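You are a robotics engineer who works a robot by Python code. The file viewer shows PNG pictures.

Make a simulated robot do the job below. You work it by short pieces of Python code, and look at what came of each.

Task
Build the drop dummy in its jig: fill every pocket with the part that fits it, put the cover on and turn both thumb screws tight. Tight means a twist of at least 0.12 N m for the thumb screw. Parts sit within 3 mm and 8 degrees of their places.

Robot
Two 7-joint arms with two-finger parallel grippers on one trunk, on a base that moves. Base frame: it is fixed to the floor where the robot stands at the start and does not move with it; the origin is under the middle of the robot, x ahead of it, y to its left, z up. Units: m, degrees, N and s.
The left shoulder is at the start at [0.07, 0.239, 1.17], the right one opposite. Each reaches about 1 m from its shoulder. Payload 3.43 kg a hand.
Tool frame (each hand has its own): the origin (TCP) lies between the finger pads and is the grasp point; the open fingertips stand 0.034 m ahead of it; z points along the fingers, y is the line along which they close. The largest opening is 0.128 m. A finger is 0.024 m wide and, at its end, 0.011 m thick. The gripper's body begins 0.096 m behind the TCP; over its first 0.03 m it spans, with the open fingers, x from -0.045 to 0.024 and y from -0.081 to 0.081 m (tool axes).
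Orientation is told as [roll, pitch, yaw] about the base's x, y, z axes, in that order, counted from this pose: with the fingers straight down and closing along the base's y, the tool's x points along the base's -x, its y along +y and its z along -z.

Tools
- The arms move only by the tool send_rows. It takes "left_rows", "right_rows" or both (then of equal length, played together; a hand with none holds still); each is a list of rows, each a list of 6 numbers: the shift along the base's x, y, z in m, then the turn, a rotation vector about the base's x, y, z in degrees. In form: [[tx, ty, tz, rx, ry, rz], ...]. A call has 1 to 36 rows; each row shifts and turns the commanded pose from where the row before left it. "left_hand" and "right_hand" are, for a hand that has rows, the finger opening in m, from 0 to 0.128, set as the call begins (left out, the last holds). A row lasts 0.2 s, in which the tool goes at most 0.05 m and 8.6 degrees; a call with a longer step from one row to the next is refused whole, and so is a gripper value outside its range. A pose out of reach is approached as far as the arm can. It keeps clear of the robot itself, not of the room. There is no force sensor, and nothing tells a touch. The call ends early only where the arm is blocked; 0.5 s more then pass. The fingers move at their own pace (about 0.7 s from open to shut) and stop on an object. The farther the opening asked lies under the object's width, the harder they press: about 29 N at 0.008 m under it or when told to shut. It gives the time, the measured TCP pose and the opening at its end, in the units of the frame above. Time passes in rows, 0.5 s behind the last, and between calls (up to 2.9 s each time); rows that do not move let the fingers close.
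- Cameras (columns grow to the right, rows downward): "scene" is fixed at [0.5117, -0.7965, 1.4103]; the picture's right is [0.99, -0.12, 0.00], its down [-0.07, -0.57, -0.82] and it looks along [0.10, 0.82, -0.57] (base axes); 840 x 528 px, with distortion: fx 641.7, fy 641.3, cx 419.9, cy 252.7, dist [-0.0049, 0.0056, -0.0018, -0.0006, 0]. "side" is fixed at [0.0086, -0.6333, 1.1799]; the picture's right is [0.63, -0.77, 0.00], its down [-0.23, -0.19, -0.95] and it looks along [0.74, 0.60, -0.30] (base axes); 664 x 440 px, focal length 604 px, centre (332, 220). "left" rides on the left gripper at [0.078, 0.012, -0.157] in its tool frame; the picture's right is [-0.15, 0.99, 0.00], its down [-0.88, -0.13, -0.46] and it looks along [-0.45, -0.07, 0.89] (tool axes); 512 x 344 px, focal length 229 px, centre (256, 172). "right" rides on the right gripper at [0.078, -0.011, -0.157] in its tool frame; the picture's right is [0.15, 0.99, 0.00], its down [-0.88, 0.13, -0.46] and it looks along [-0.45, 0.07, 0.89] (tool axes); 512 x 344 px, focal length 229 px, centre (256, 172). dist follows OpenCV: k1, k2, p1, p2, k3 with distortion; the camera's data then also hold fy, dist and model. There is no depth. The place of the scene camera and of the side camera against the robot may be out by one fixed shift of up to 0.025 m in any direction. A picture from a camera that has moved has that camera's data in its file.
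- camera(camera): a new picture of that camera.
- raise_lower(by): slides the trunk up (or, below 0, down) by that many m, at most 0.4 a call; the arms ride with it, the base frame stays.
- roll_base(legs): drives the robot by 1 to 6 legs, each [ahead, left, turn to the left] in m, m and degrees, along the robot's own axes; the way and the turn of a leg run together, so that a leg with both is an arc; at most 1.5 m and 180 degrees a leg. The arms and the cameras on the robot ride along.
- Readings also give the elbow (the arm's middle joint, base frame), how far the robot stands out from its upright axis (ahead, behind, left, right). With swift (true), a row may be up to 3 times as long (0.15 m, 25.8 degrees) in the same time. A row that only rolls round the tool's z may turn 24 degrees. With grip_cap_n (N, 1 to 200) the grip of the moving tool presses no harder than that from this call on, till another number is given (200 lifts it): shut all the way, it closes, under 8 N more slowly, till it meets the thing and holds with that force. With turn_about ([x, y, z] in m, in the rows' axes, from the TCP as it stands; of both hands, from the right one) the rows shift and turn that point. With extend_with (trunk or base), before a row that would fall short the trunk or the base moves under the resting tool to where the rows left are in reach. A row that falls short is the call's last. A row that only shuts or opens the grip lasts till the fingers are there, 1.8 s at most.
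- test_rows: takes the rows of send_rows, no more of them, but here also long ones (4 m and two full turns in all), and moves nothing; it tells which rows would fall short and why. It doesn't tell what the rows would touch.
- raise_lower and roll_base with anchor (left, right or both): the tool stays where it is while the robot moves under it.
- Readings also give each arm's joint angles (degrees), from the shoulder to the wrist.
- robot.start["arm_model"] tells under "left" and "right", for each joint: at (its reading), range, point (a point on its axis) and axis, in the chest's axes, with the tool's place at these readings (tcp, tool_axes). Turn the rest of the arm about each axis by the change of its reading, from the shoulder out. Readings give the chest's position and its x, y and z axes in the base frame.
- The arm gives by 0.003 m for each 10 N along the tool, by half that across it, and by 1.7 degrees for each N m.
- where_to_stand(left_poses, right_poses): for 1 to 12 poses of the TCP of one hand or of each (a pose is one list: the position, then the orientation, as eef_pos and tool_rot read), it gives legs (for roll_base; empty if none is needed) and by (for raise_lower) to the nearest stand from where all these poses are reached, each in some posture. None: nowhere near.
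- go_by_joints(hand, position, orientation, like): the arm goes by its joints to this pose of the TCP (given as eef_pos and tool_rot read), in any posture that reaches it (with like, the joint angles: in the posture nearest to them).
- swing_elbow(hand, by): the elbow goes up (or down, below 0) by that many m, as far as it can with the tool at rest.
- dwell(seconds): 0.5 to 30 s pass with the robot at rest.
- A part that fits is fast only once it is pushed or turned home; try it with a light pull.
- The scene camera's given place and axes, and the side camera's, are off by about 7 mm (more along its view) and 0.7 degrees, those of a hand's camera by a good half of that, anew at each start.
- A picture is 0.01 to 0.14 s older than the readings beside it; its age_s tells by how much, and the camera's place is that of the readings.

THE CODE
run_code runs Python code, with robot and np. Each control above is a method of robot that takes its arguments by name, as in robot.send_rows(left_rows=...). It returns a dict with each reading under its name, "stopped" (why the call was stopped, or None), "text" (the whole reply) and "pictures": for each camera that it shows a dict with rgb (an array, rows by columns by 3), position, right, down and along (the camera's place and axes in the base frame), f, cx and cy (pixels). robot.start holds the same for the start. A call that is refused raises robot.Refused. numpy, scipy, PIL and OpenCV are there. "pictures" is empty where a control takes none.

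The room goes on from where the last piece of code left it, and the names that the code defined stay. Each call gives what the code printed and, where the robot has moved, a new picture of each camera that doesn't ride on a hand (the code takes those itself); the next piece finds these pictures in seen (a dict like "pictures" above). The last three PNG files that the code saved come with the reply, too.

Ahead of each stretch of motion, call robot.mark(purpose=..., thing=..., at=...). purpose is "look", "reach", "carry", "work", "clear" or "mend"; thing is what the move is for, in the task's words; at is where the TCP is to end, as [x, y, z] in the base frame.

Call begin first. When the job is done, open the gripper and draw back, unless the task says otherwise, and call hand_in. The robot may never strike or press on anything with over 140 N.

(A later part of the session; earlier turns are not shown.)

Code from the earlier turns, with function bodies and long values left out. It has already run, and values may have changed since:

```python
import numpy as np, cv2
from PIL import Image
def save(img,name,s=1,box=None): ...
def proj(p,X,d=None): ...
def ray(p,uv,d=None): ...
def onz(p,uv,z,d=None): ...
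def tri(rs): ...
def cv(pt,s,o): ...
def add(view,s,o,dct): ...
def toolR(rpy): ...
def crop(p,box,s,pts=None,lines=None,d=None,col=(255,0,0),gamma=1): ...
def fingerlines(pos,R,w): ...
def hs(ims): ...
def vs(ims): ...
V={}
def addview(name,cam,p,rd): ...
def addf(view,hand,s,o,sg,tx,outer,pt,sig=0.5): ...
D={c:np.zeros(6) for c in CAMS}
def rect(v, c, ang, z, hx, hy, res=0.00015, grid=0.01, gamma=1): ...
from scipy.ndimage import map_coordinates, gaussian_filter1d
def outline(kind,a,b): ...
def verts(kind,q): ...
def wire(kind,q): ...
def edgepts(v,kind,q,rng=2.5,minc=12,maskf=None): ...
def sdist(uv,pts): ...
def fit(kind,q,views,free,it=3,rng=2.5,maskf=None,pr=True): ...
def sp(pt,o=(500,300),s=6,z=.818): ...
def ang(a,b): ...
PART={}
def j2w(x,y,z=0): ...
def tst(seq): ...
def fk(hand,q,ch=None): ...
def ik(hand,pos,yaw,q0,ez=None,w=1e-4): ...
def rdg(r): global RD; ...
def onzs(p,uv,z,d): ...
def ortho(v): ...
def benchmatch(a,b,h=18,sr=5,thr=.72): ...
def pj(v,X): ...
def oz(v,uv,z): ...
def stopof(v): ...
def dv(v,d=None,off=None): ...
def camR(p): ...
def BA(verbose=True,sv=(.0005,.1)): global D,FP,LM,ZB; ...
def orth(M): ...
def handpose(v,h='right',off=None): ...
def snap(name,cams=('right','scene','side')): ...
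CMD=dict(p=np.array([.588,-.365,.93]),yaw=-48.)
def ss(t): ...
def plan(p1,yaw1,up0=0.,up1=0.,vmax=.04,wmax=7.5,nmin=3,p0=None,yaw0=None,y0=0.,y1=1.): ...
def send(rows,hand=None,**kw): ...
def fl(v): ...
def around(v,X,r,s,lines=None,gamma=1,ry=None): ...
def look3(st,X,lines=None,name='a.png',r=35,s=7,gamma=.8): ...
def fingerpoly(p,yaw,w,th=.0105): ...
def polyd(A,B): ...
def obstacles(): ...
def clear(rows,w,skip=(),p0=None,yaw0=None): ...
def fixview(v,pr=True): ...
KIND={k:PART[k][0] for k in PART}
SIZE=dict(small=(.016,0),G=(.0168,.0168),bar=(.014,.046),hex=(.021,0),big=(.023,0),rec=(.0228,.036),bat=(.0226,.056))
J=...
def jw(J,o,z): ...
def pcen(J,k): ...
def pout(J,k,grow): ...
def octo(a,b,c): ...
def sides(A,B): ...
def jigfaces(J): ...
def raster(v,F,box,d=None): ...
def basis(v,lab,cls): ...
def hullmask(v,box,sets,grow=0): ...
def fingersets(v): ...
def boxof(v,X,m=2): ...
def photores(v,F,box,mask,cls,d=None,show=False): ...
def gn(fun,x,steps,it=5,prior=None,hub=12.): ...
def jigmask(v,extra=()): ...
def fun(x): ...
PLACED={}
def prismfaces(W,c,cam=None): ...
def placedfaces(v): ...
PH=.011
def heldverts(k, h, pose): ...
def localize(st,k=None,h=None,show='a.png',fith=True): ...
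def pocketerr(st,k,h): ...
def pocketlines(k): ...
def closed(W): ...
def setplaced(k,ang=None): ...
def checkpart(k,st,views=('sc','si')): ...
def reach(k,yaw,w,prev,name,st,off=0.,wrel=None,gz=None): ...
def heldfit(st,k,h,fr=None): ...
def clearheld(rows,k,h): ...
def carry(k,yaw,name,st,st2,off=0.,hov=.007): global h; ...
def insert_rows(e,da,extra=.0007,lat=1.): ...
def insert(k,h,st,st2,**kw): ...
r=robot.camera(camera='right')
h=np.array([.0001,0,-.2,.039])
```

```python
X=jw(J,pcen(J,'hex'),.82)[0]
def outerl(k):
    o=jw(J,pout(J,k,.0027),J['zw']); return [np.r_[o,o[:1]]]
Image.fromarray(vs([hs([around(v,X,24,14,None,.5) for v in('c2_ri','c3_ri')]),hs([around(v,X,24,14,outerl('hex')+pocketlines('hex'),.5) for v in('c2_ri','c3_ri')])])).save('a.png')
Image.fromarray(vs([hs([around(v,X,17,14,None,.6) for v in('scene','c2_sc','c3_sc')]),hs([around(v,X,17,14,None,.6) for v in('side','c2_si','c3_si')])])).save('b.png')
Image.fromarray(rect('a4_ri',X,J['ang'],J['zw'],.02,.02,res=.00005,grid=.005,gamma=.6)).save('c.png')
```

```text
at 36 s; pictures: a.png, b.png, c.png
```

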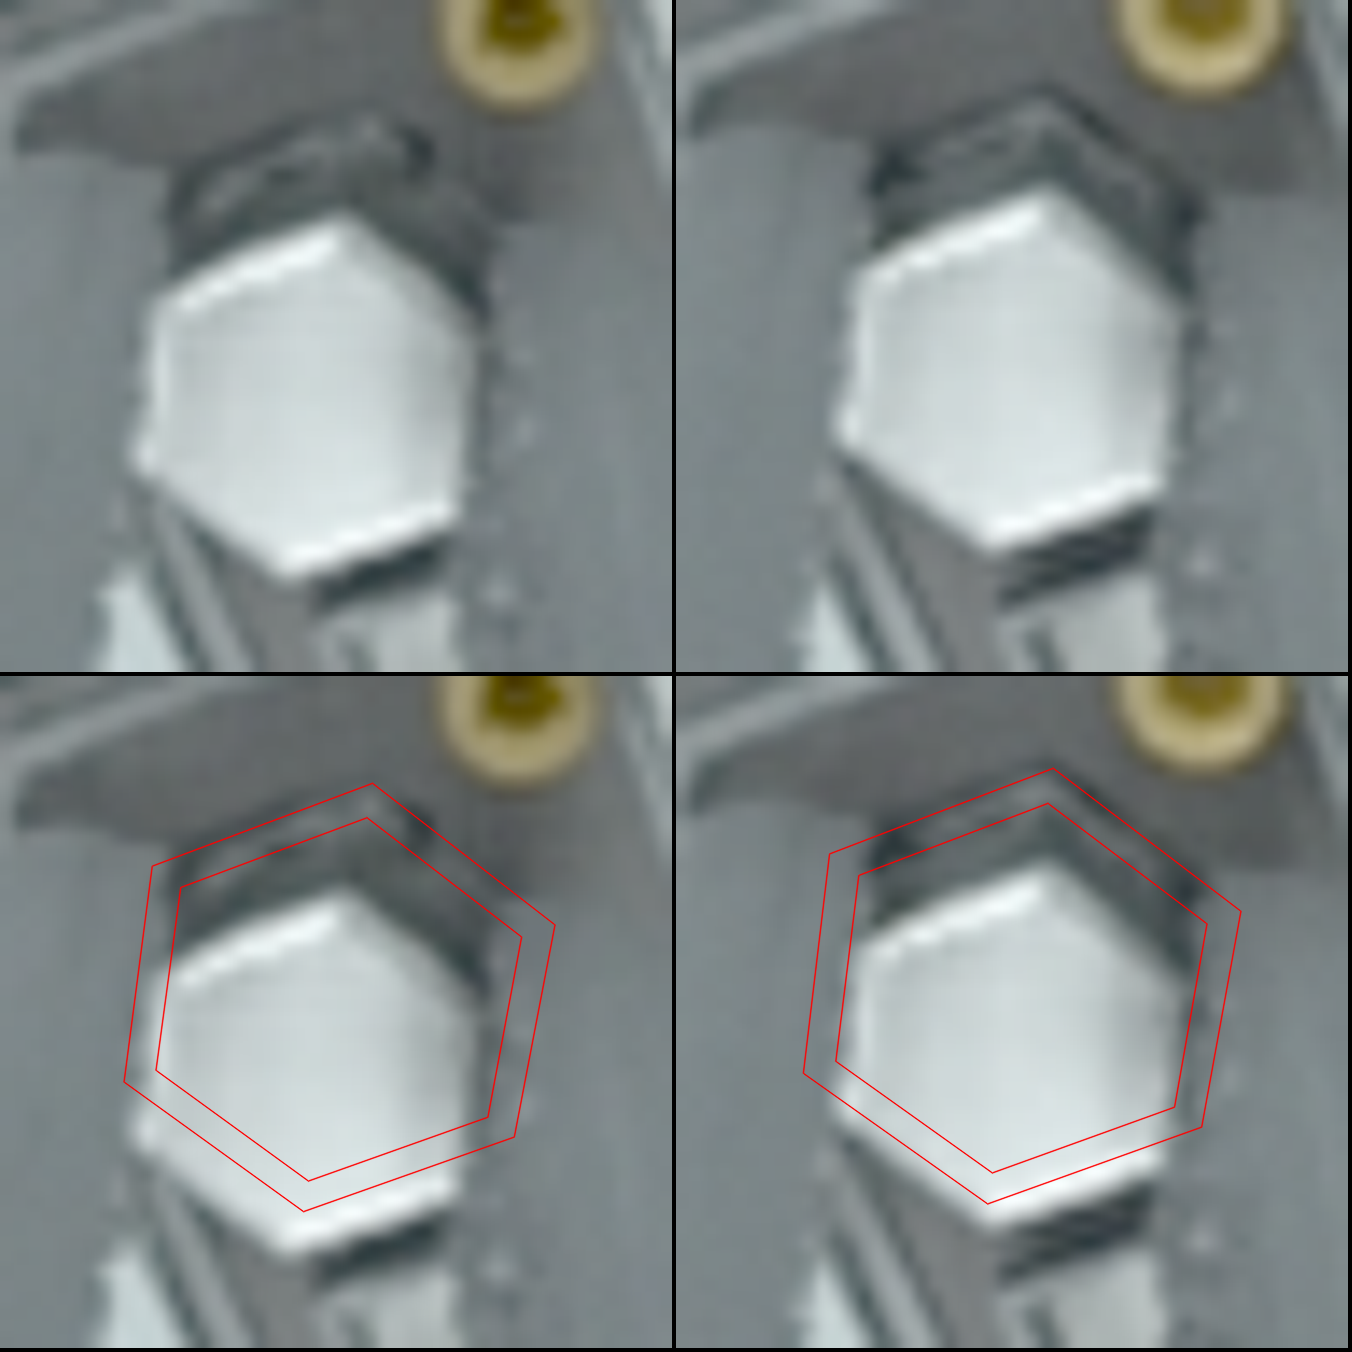

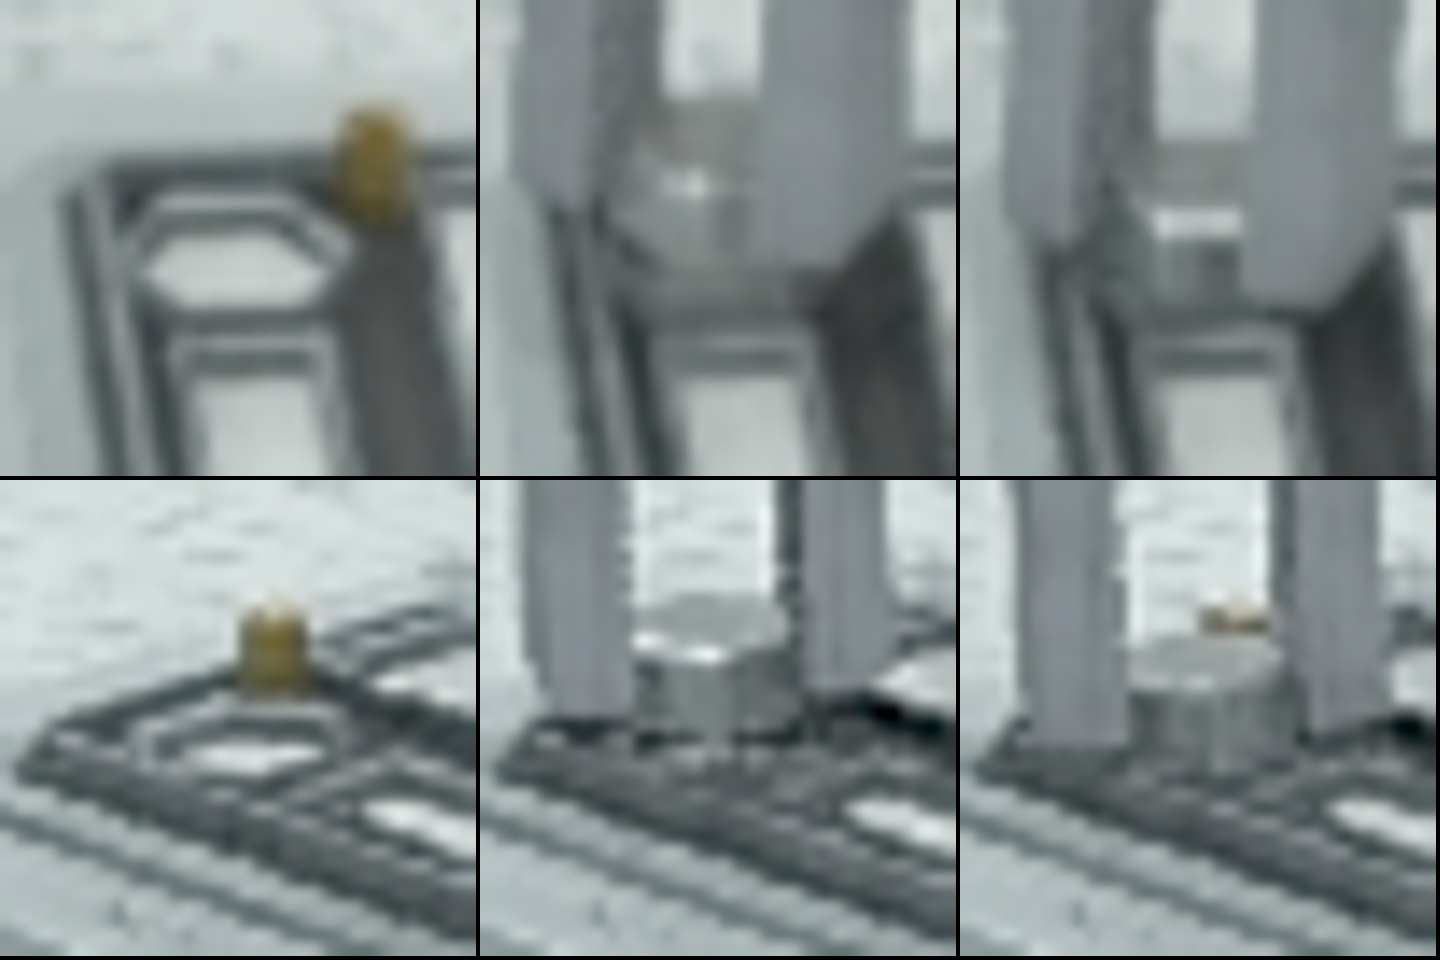

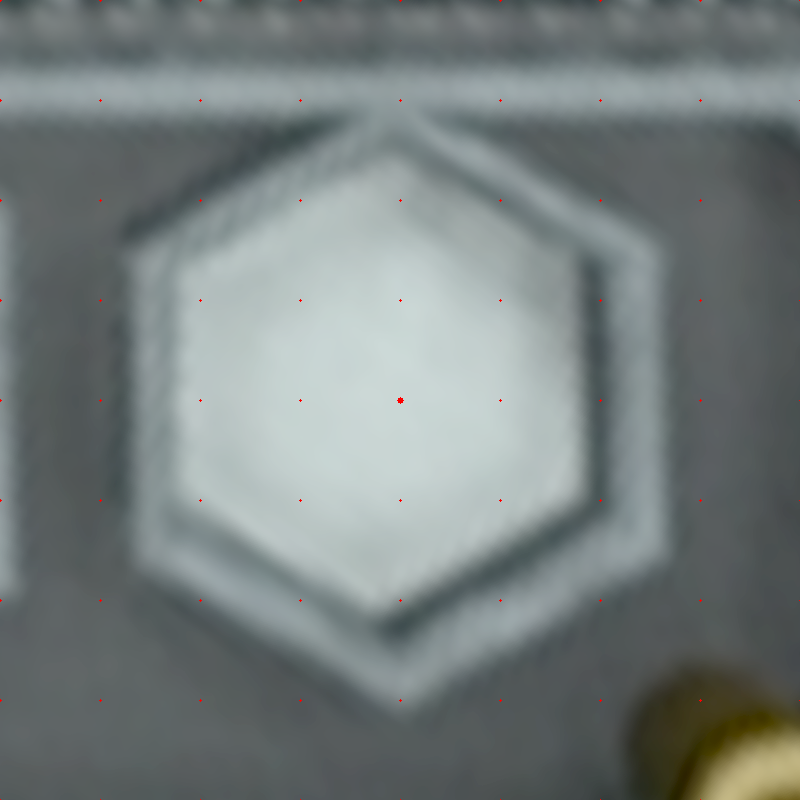

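```python
robot.mark(purpose='mend',thing='steel hexagon caught on the pocket edge',at=(CMD['p']+[.0006,.0004,0]).round(4).tolist())
send([[.0003,.0002,.0018,0,0,0],[.0004,.0003,.0002,0,0,0],[0,0,-.001,0,0,0],[-.0001,-.0001,-.001,0,0,0]])
def after(k,h,st2):
    snap(st2); h2=localize(st2,k,h); pocketerr(st2,k,h)
    ims=[around(st2+'_'+c,handpose(st2+'_ri')[0]-[0,0,.034],30,8,closed(heldverts(k,h,handpose(st2+'_ri')))+pocketlines(k),.8,ry=38) for c in('ri','sc','si')]
    Image.fromarray(hs(ims)).save('a.png')
after('hex',h,'c4')
```

```text
t 37.3 stopped None R [0.6827, 0.1183, 0.8529] [0.0, -0.2, -123.2] w 0.0201 q [78.4, -6.3, -81.1, 55.3, -105.4, 91.6, 3.7]
   cmd [0.6842 0.1182 0.853 ] -123.26 rows 4 read-cmd mm [-1.5  0.1 -0.1]
    ["right joints allow a turn about the tool's z of: [170.0, -170.0]"]
off [-0.67 -0.77 -0.11] [ 0.01  0.01 -0.03] rms 17.9 true-cmd [-2.3  -0.62 -0.3 ] rpy [-6.0000e-02 -2.2000e-01 -1.2324e+02]
held [ 3.000e-04 -0.000e+00 -4.357e-01  3.900e-02] rms 25.9 [0.     0.     0.2677]
part-pocket mm [-0.07 -0.34  0.02] deg -0.06
at 37 s; pictures: scene, side, a.png
```

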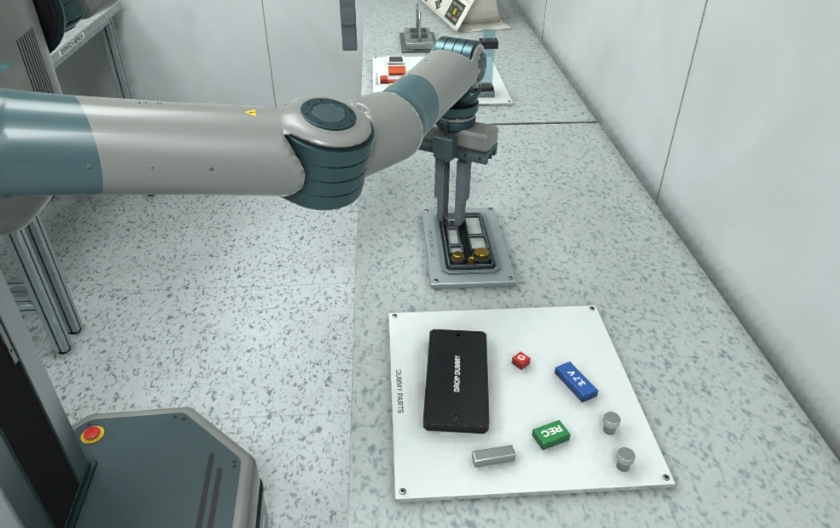

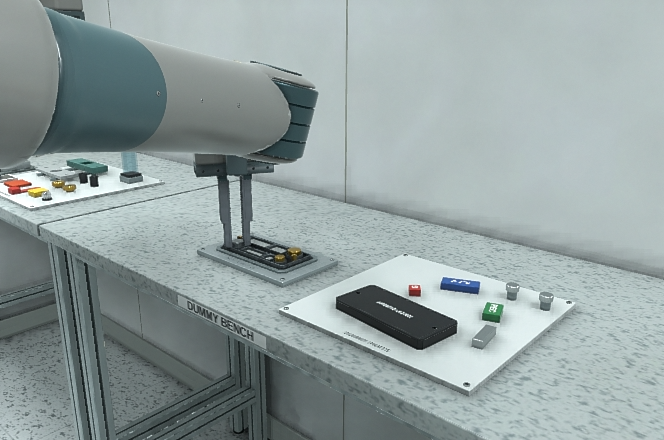

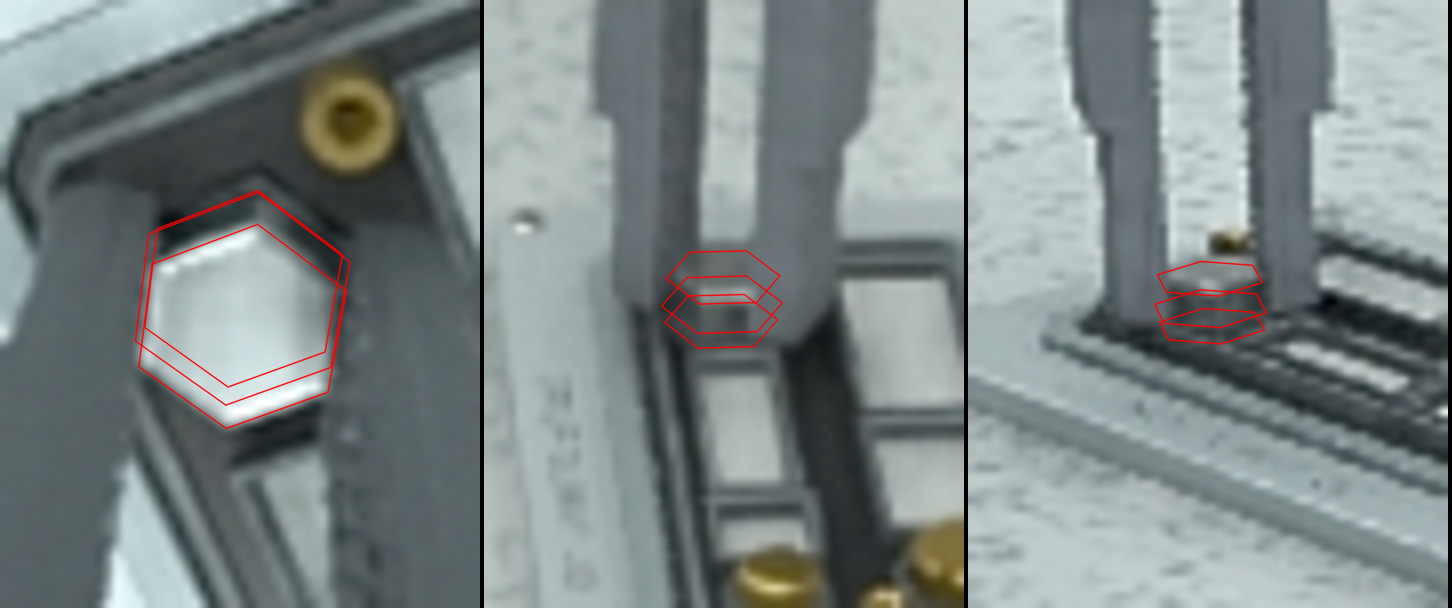

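```python
setplaced('hex'); checkpart('bat','c4')
reach('bat',PART['bat'][1][2]-90,.032,'steel hexagon','blue 3.7 V block','d0',off=.005)
```

```text
bat shift ['c4_sc', 'c4_si'] [ 0.06 -0.19] 0.12
clear mm {'hex': 4.1, 'bP': 9.4, 'bat': 5.3}
t 38.0 stopped None R [0.6825, 0.1185, 0.8529] [-0.1, -0.2, -123.2] w 0.0323 q [78.4, -6.3, -81.1, 55.0, -105.3, 91.6, 3.4]
   cmd [0.6842 0.1182 0.853 ] -123.26 rows 1 read-cmd mm [-1.7  0.3 -0.1]
    ["right joints allow a turn about the tool's z of: [170.0, -170.0]"]
t 41.9 stopped None R [0.783, -0.2682, 0.8474] [-0.3, -0.1, -69.7] w 0.0323 q [80.2, 25.5, -81.4, 53.5, -99.8, 88.3, -82.9]
   cmd [ 0.7822 -0.2681  0.8476] -69.66 rows 18 read-cmd mm [ 0.8 -0.1 -0.2]
    ["right joints allow a turn about the tool's z of: [260.0, -80.0]"]
at 42 s; pictures: scene, side, a.png, b.png
```

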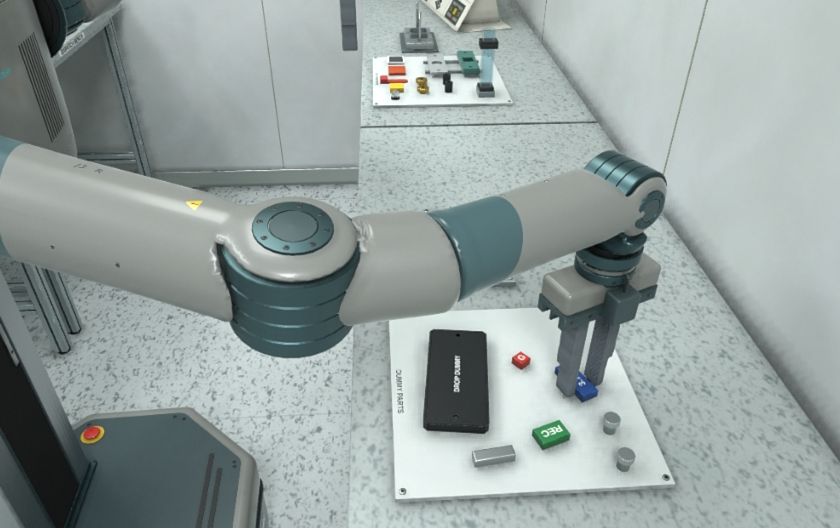

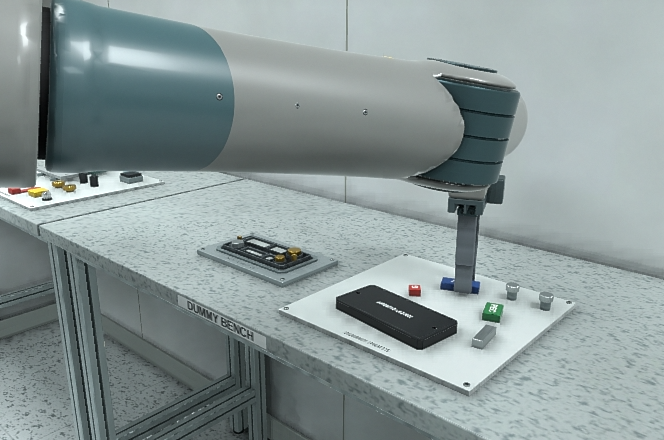

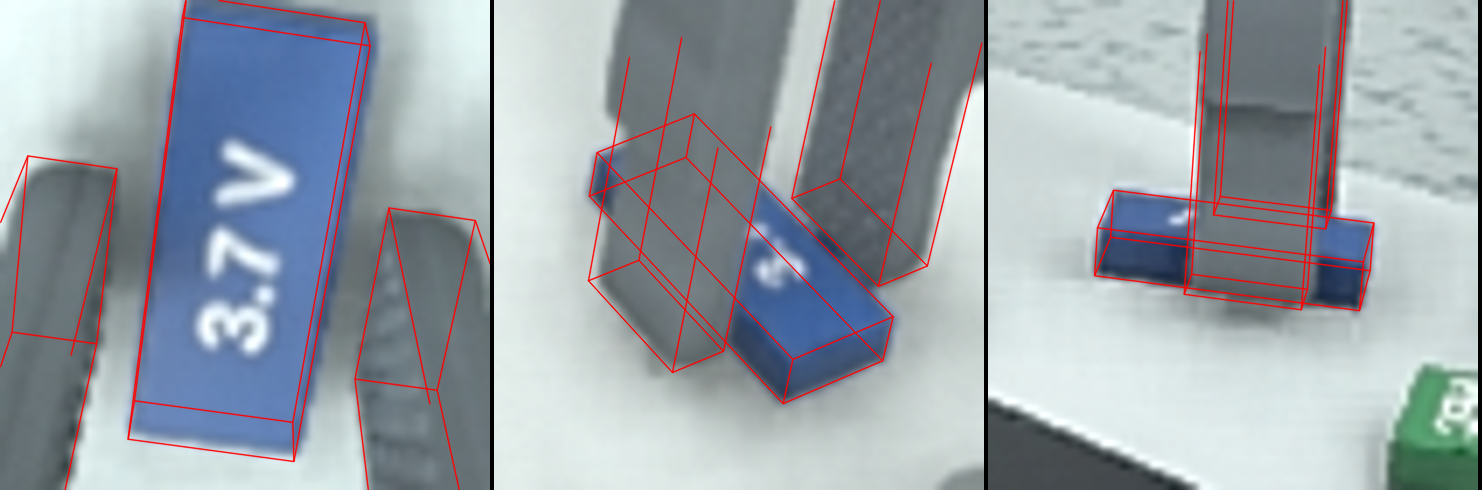

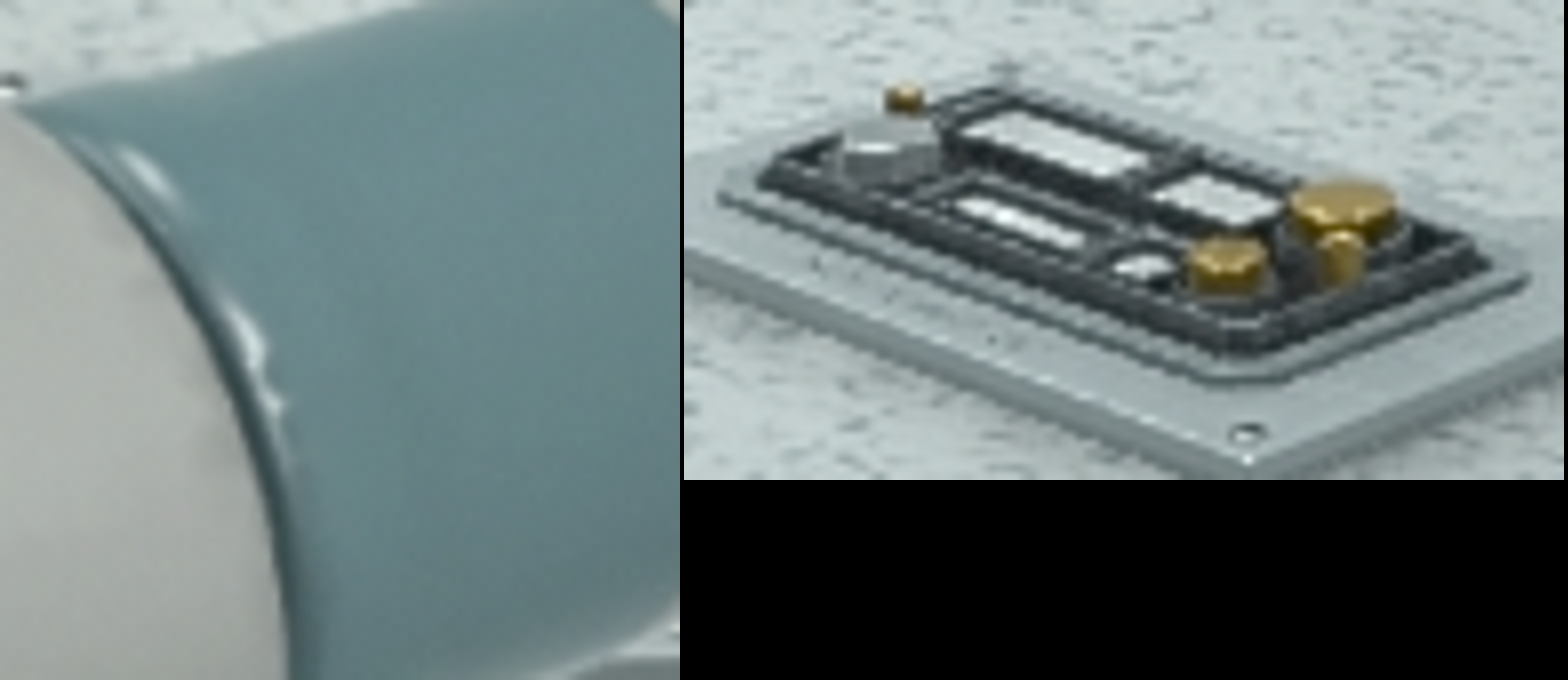

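```python
BIAS=np.array([-.001,-.0002,-.0007])
hj=carry('bat',J['ang']-90,'blue 3.7 V block','d1','d2',off=.005)
```

```text
t 43.1 stopped None R [0.7829, -0.2682, 0.8475] [-0.3, 0.0, -69.7] w 0.0222 q [80.3, 25.5, -81.4, 53.3, -99.7, 88.4, -83.0]
   cmd [ 0.7822 -0.2681  0.8476] -69.66 rows 1 read-cmd mm [ 0.7 -0.1 -0.1]
    ["right joints allow a turn about the tool's z of: [260.0, -80.0]"]
held(tray) [ 6.600e-03  1.000e-04 -1.229e-01  3.950e-02] rms 26.2
clear mm {'hex': 7.8}
held clear mm {'bP': 3.8}
t 46.7 stopped None R [0.7189, 0.0984, 0.8602] [-0.1, 0.0, -93.1] w 0.0222 q [81.6, -7.2, -83.4, 46.5, -101.4, 89.6, -33.8]
   cmd [0.7198 0.0964 0.8608] -92.98 rows 15 read-cmd mm [-0.9  2.  -0.6]
    ["right joints allow a turn about the tool's z of: [210.0, -130.0]"]
off [ 0.28 -0.67 -0.23] [ 0.   -0.03  0.03] rms 19.1 true-cmd [-0.79  1.52 -0.91] rpy [ 0.000e+00 -2.000e-02 -9.313e+01]
held [ 0.006   0.     -0.4734  0.0395] rms 27.2 [0.     0.     0.1294]
part-pocket mm [0.29 1.7  6.78] deg -0.02
part-pocket mm [0.25 1.14 6.78] deg 0.33
at 47 s; pictures: scene, side, a.png
```

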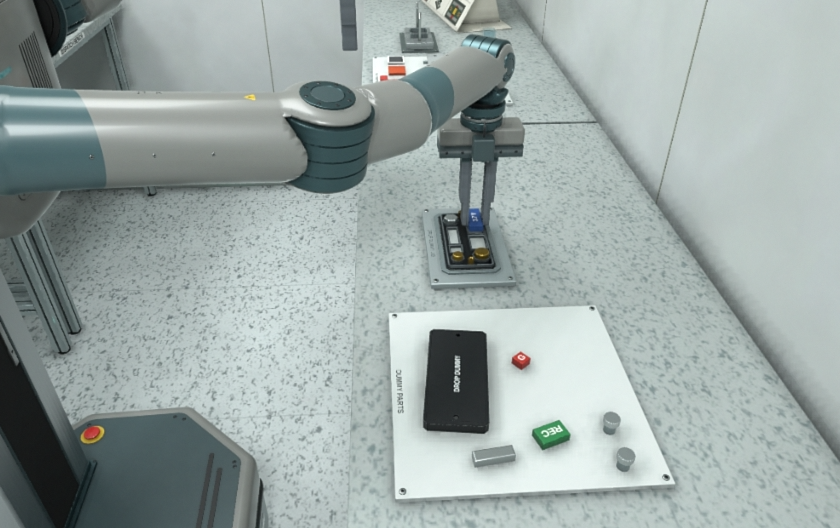

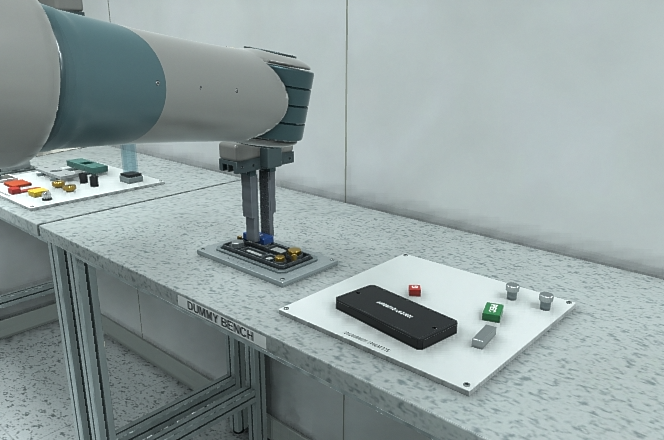

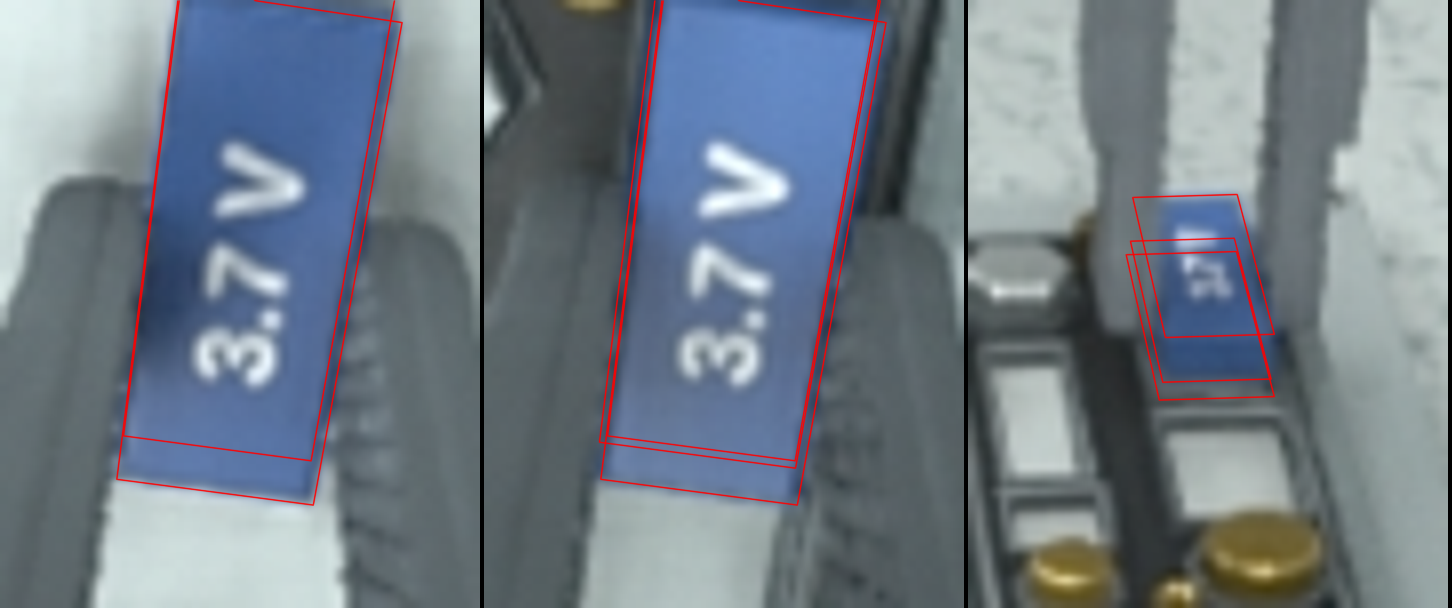

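```python
def profile(v,k,h,z,xs,ys):
    pos,R=handpose(v); out=[]
    for x in xs:
        uv=pj(v,np.array([[x,y,z] for y in ys])@R.T+pos)-.5
        out.append([map_coordinates(V[v]['rgb'][...,c].astype(float),[uv[:,1],uv[:,0]],order=3).mean() for c in range(3)])
    return np.array(out)
import matplotlib
```

```text
Traceback (most recent call last):
  File "code38", line 8, in <module>
    import matplotlib
ModuleNotFoundError: No module named 'matplotlib'
at 47 s; pictures: none, as the robot has not moved
```

```python
def trect(v,z,hx=.04,hy=.018,res=.00007,cx=0,gamma=.7,marks=()):
    pos,R=handpose(v); xs=cx+np.arange(hx,-hx,-res)-res/2; ys=np.arange(-hy,hy,res)+res/2
    Y,X=np.meshgrid(ys,xs); W=np.stack([X,Y,np.full(X.shape,z)],-1).reshape(-1,3)@R.T+pos
    uv=pj(v,W).reshape(X.shape+(2,)).astype(np.float32)-.5
    im=cv2.remap(V[v]['rgb'],uv[...,0],uv[...,1],cv2.INTER_CUBIC); im=(255*(im/255.)**gamma).astype(np.uint8)
    for m in marks:
        r=int(round((cx+hx-m)/res-.5)); im[r,::6]=(255,0,0); im[r,1::6]=(255,0,0)
    return im
Image.fromarray(hs([trect(v,.0285,cx=.006,marks=(.006-.028,.006+.028,.006)) for v in('d1_ri','d2_ri')]+[trect('d2_ri',.0395,cx=.006,marks=(.006-.028,.006+.028,.006))])).save('a.png')
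```

```text
at 47 s; pictures: a.png
```

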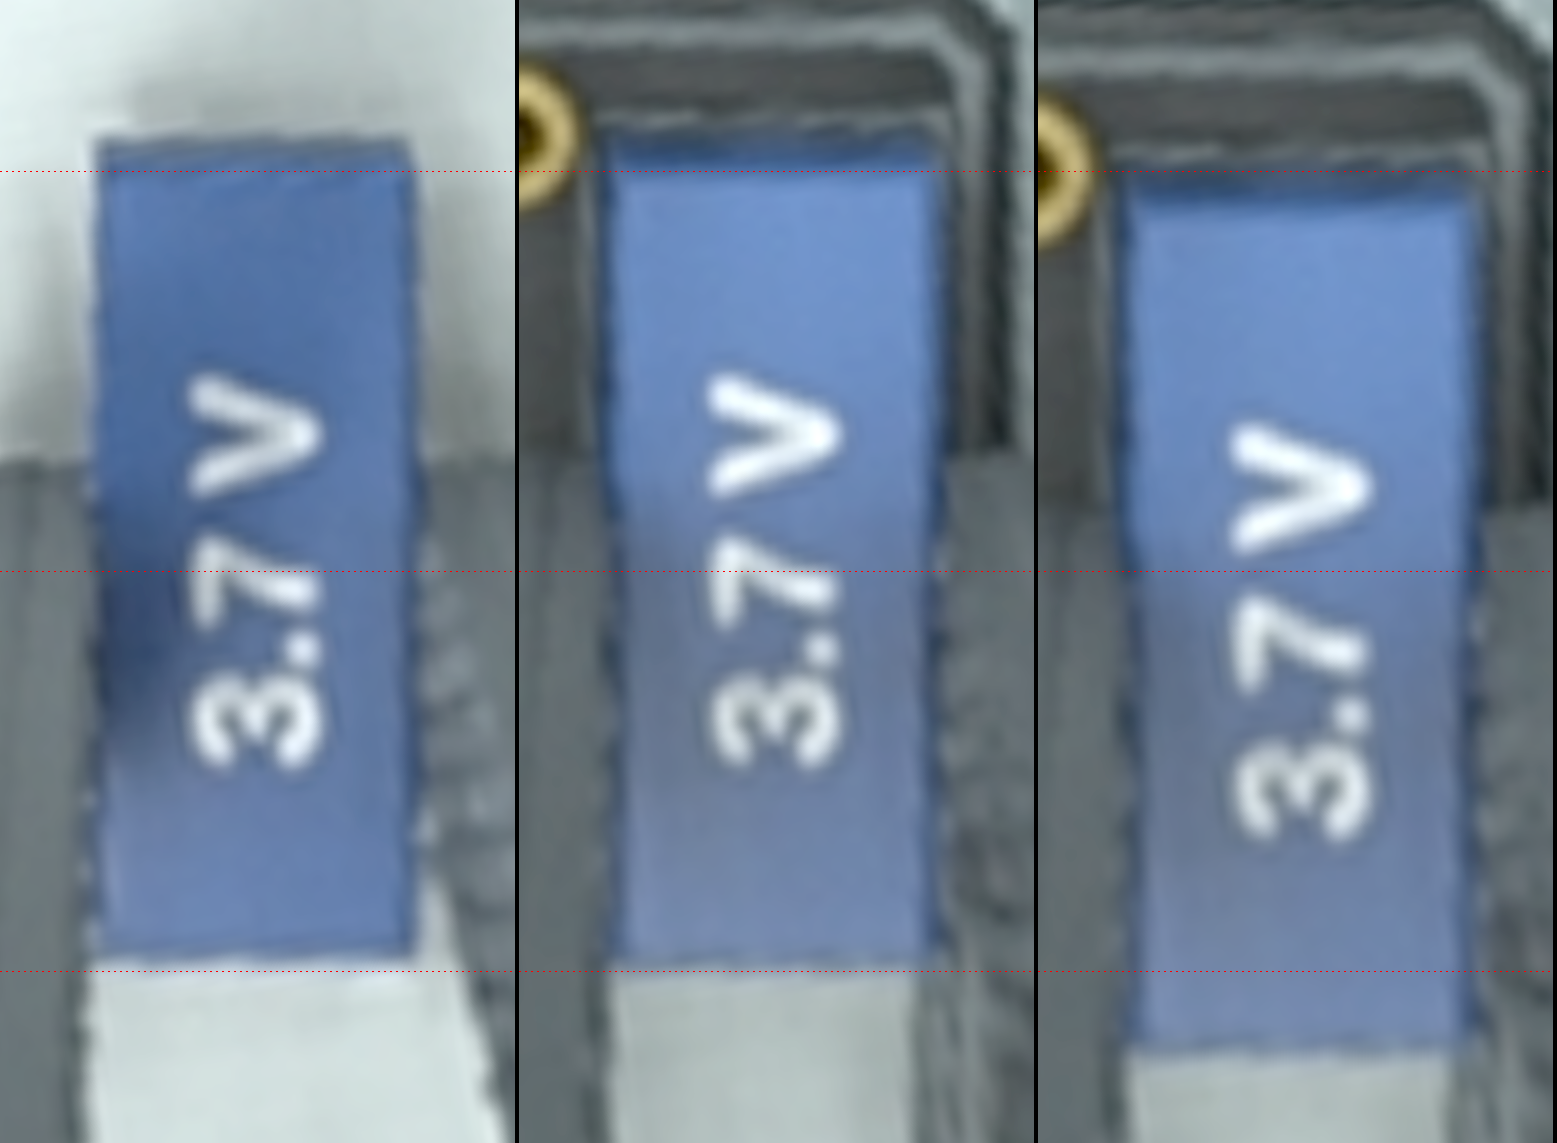

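```python
h=np.array([.0061,0,-.2,.0395])
insert('bat',h,'d2','d3',lat=.95,extra=.0006)
```

```text
part-pocket mm [0.21 1.25 6.74] deg 0.06
t 48.1 stopped None R [0.7205, 0.0962, 0.8551] [-0.2, 0.1, -93.1] w 0.0222 q [81.1, -6.9, -83.6, 46.5, -101.5, 89.2, -34.0]
   cmd [0.7196 0.0952 0.8535] -93.04 rows 5 read-cmd mm [0.9 1.  1.6]
    ["right joints allow a turn about the tool's z of: [210.0, -130.0]"]
off [-0.62  0.01 -0.48] [ 0.04  0.02 -0.03] rms 20.1 true-cmd [0.08 1.05 0.73] rpy [-1.70e-01  5.00e-02 -9.31e+01]
held [ 6.300e-03 -3.000e-04 -4.237e-01  3.950e-02] rms 28.7 [0.     0.     0.1196]
part-pocket mm [ 0.75 -0.36  1.06] deg 0.09
at 48 s; pictures: scene, side, a.png
```

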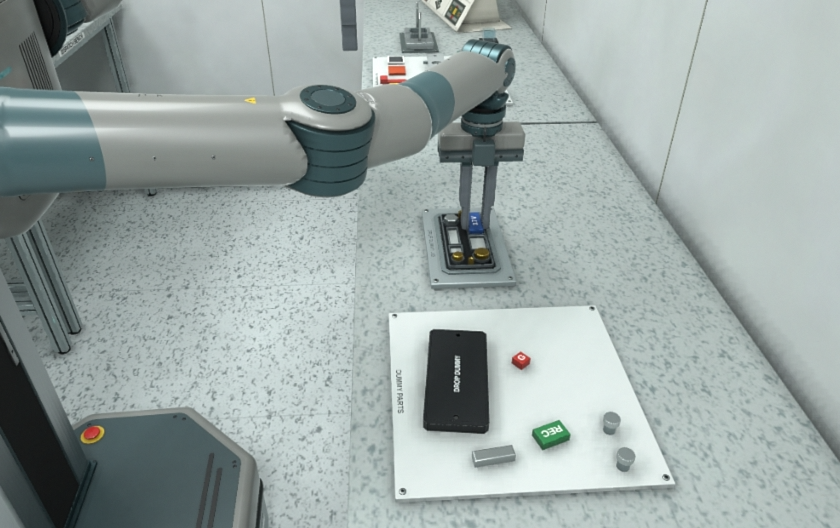

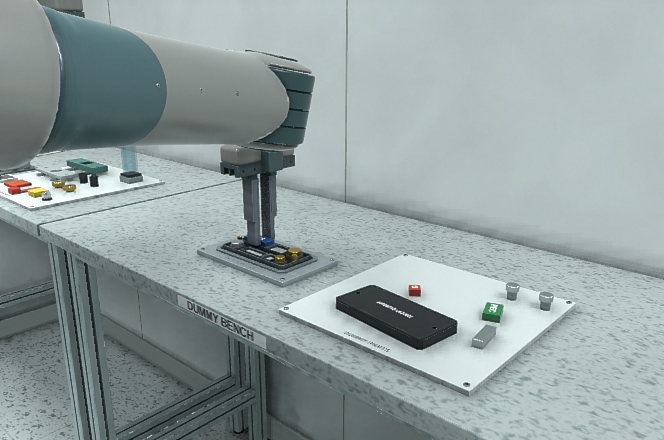

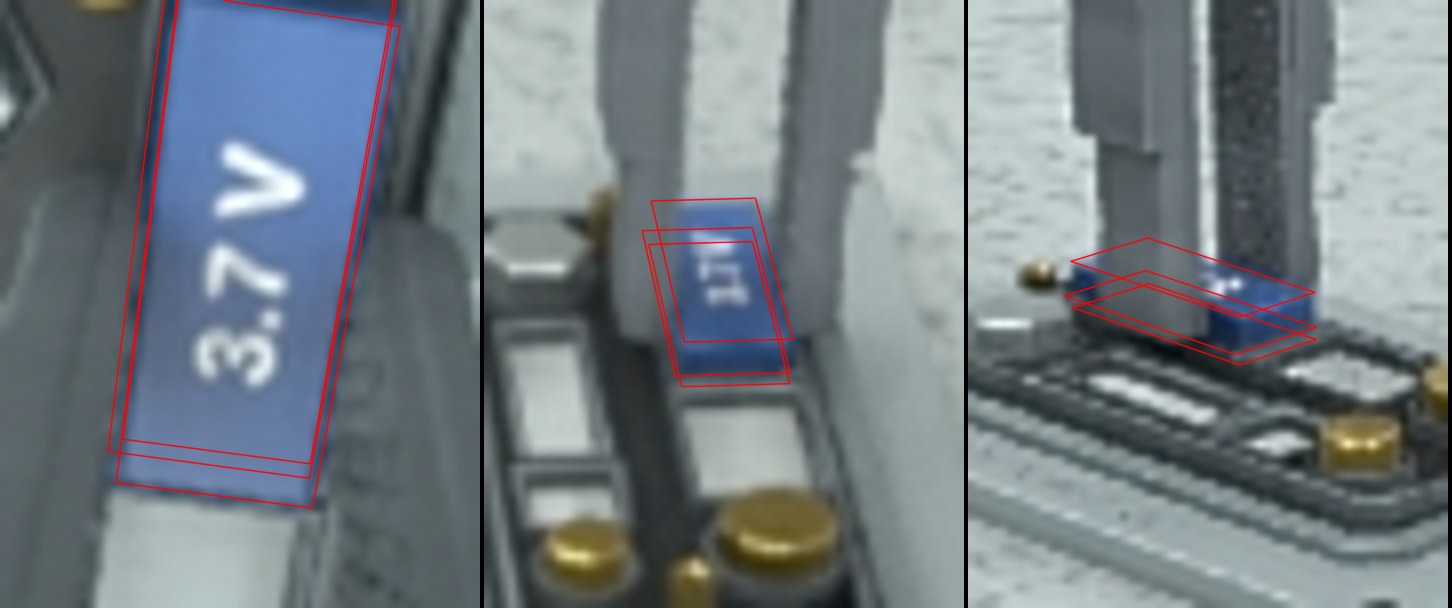

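```python
X=jw(J,pcen(J,'bat'),.82)[0]
Image.fromarray(hs([trect(v,.0285,cx=.006,marks=(.006-.028,.006+.028,.006)) for v in('d2_ri','d3_ri')])).save('a.png')
q=np.array([*X[:2],J['ang'],*SIZE['bat'],J['zf'],PH]); top=closed(verts('box',q))[1:]
Image.fromarray(vs([hs([around(v,X,22,14,top,.7) for v in('d2_sc','d3_sc')]),hs([around(v,X,22,14,top,.7,ry=14) for v in('d2_si','d3_si')])])).save('b.png')
```

```text
at 48 s; pictures: a.png, b.png
```

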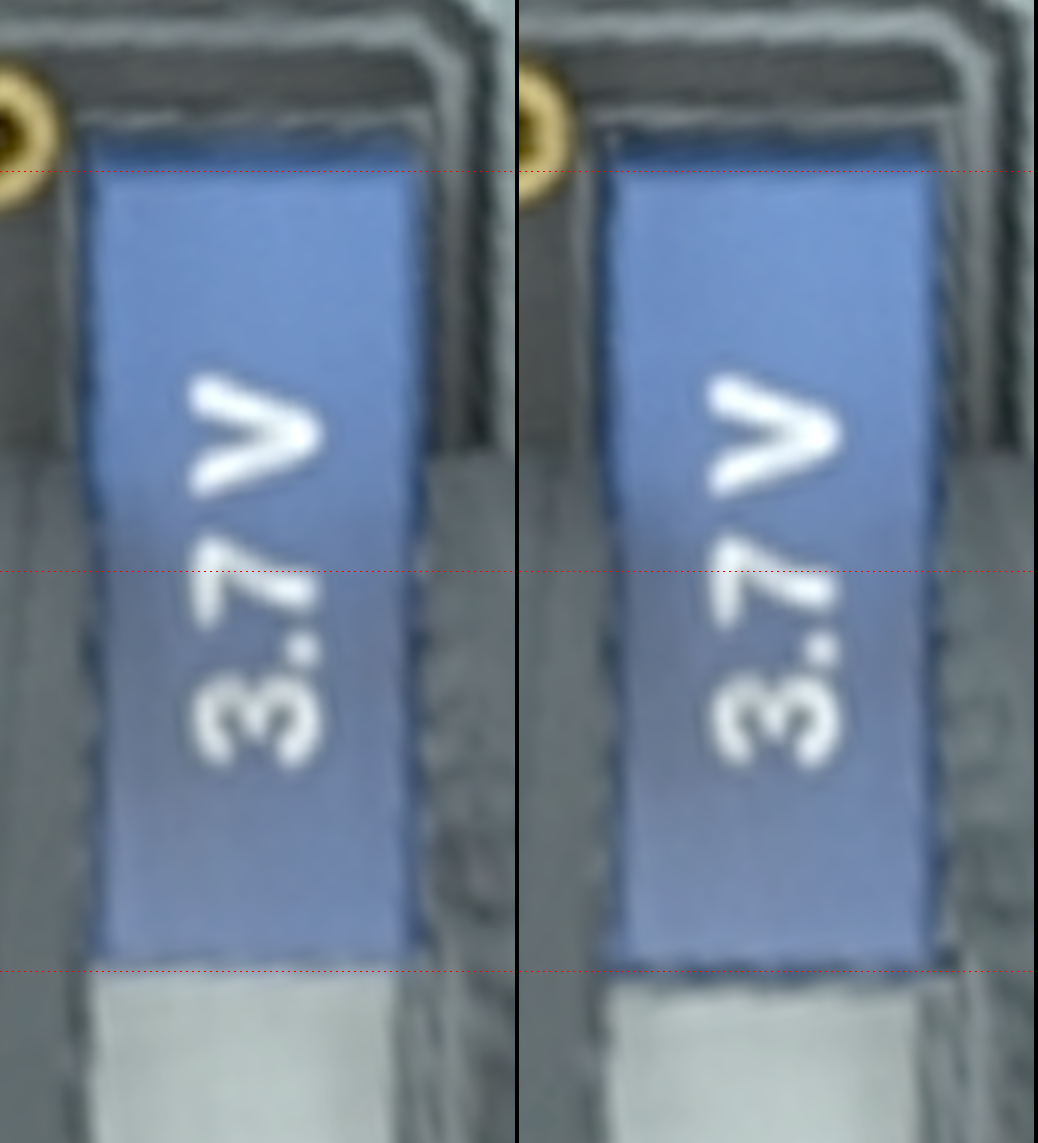

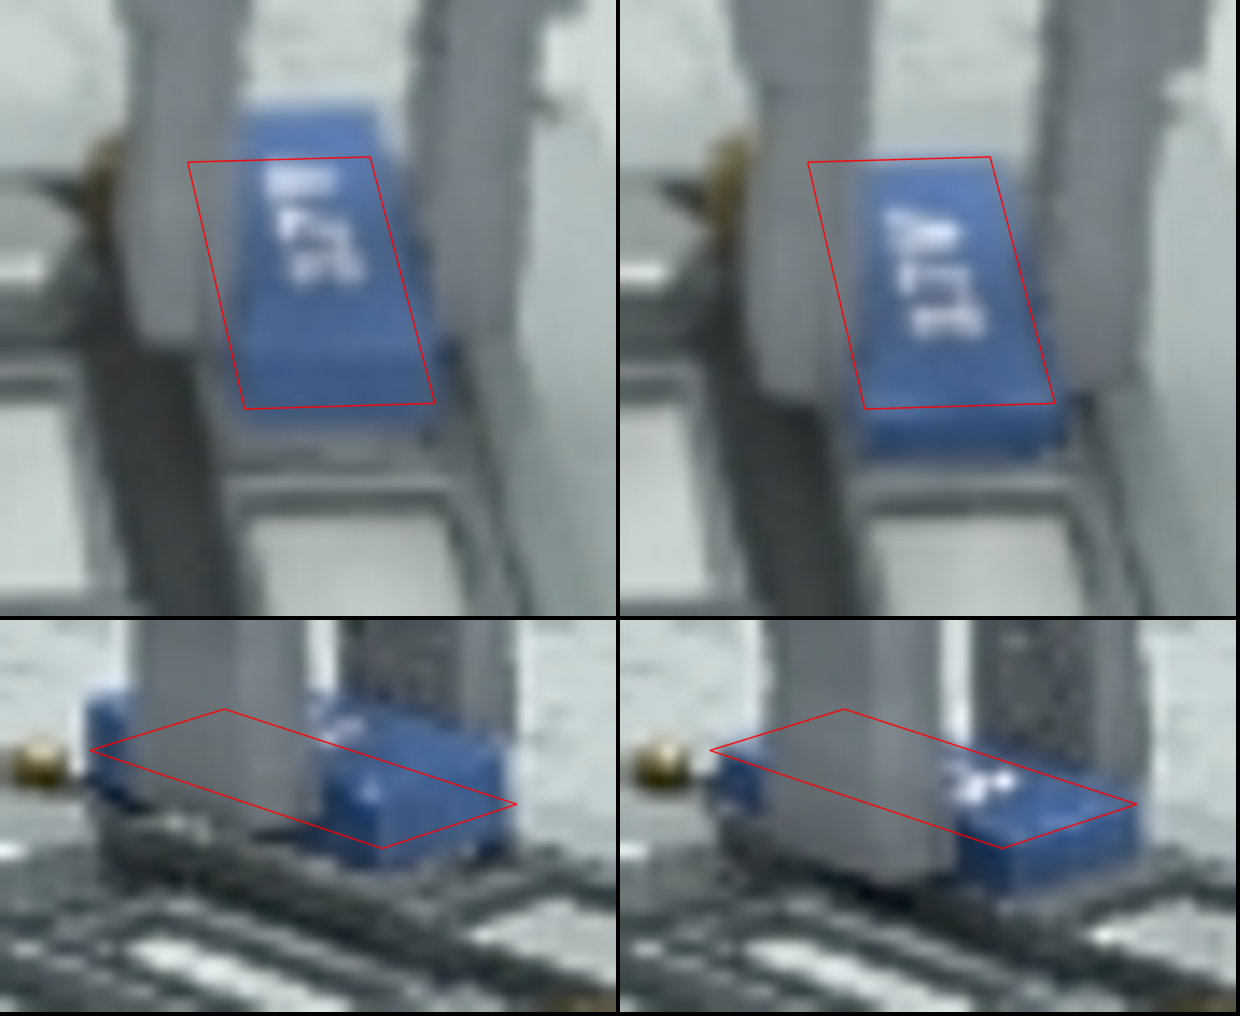

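```python
setplaced('bat'); checkpart('G','d3')
reach('G',PART['G'][1][2],.029,'blue 3.7 V block','red G block','e0')
top=sum([closed(verts(KIND[k],PLACED[k]))[1:] for k in PLACED],[])
Image.fromarray(crop(V['e0_si'],(212,225,322,285),12,gamma=.8,lines=top,d=D['side'])).save('b.png')
```

```text
G shift ['d3_sc', 'd3_si'] [ 0.08 -0.3 ] -0.71
clear mm {'hex': 5.4, 'bat': 2.8, 'G': 6.7}
t 49.4 stopped None R [0.7193, 0.095, 0.8545] [-0.3, -0.2, -93.0] w 0.0293 q [81.1, -7.1, -83.6, 46.0, -101.5, 89.3, -34.2]
   cmd [0.7196 0.0952 0.8535] -93.04 rows 1 read-cmd mm [-0.3 -0.2  1. ]
    ["right joints allow a turn about the tool's z of: [210.0, -130.0]"]
t 53.3 stopped None R [0.7197, -0.22, 0.8466] [0.0, 0.2, -53.8] w 0.0293 q [78.3, 30.2, -82.1, 74.0, -100.2, 88.9, -83.1]
   cmd [ 0.7213 -0.2203  0.8476] -53.9 rows 14 read-cmd mm [-1.6  0.3 -1. ]
    ["right joints allow a turn about the tool's z of: [260.0, -90.0]"]
at 53 s; pictures: scene, side, a.png, b.png
```

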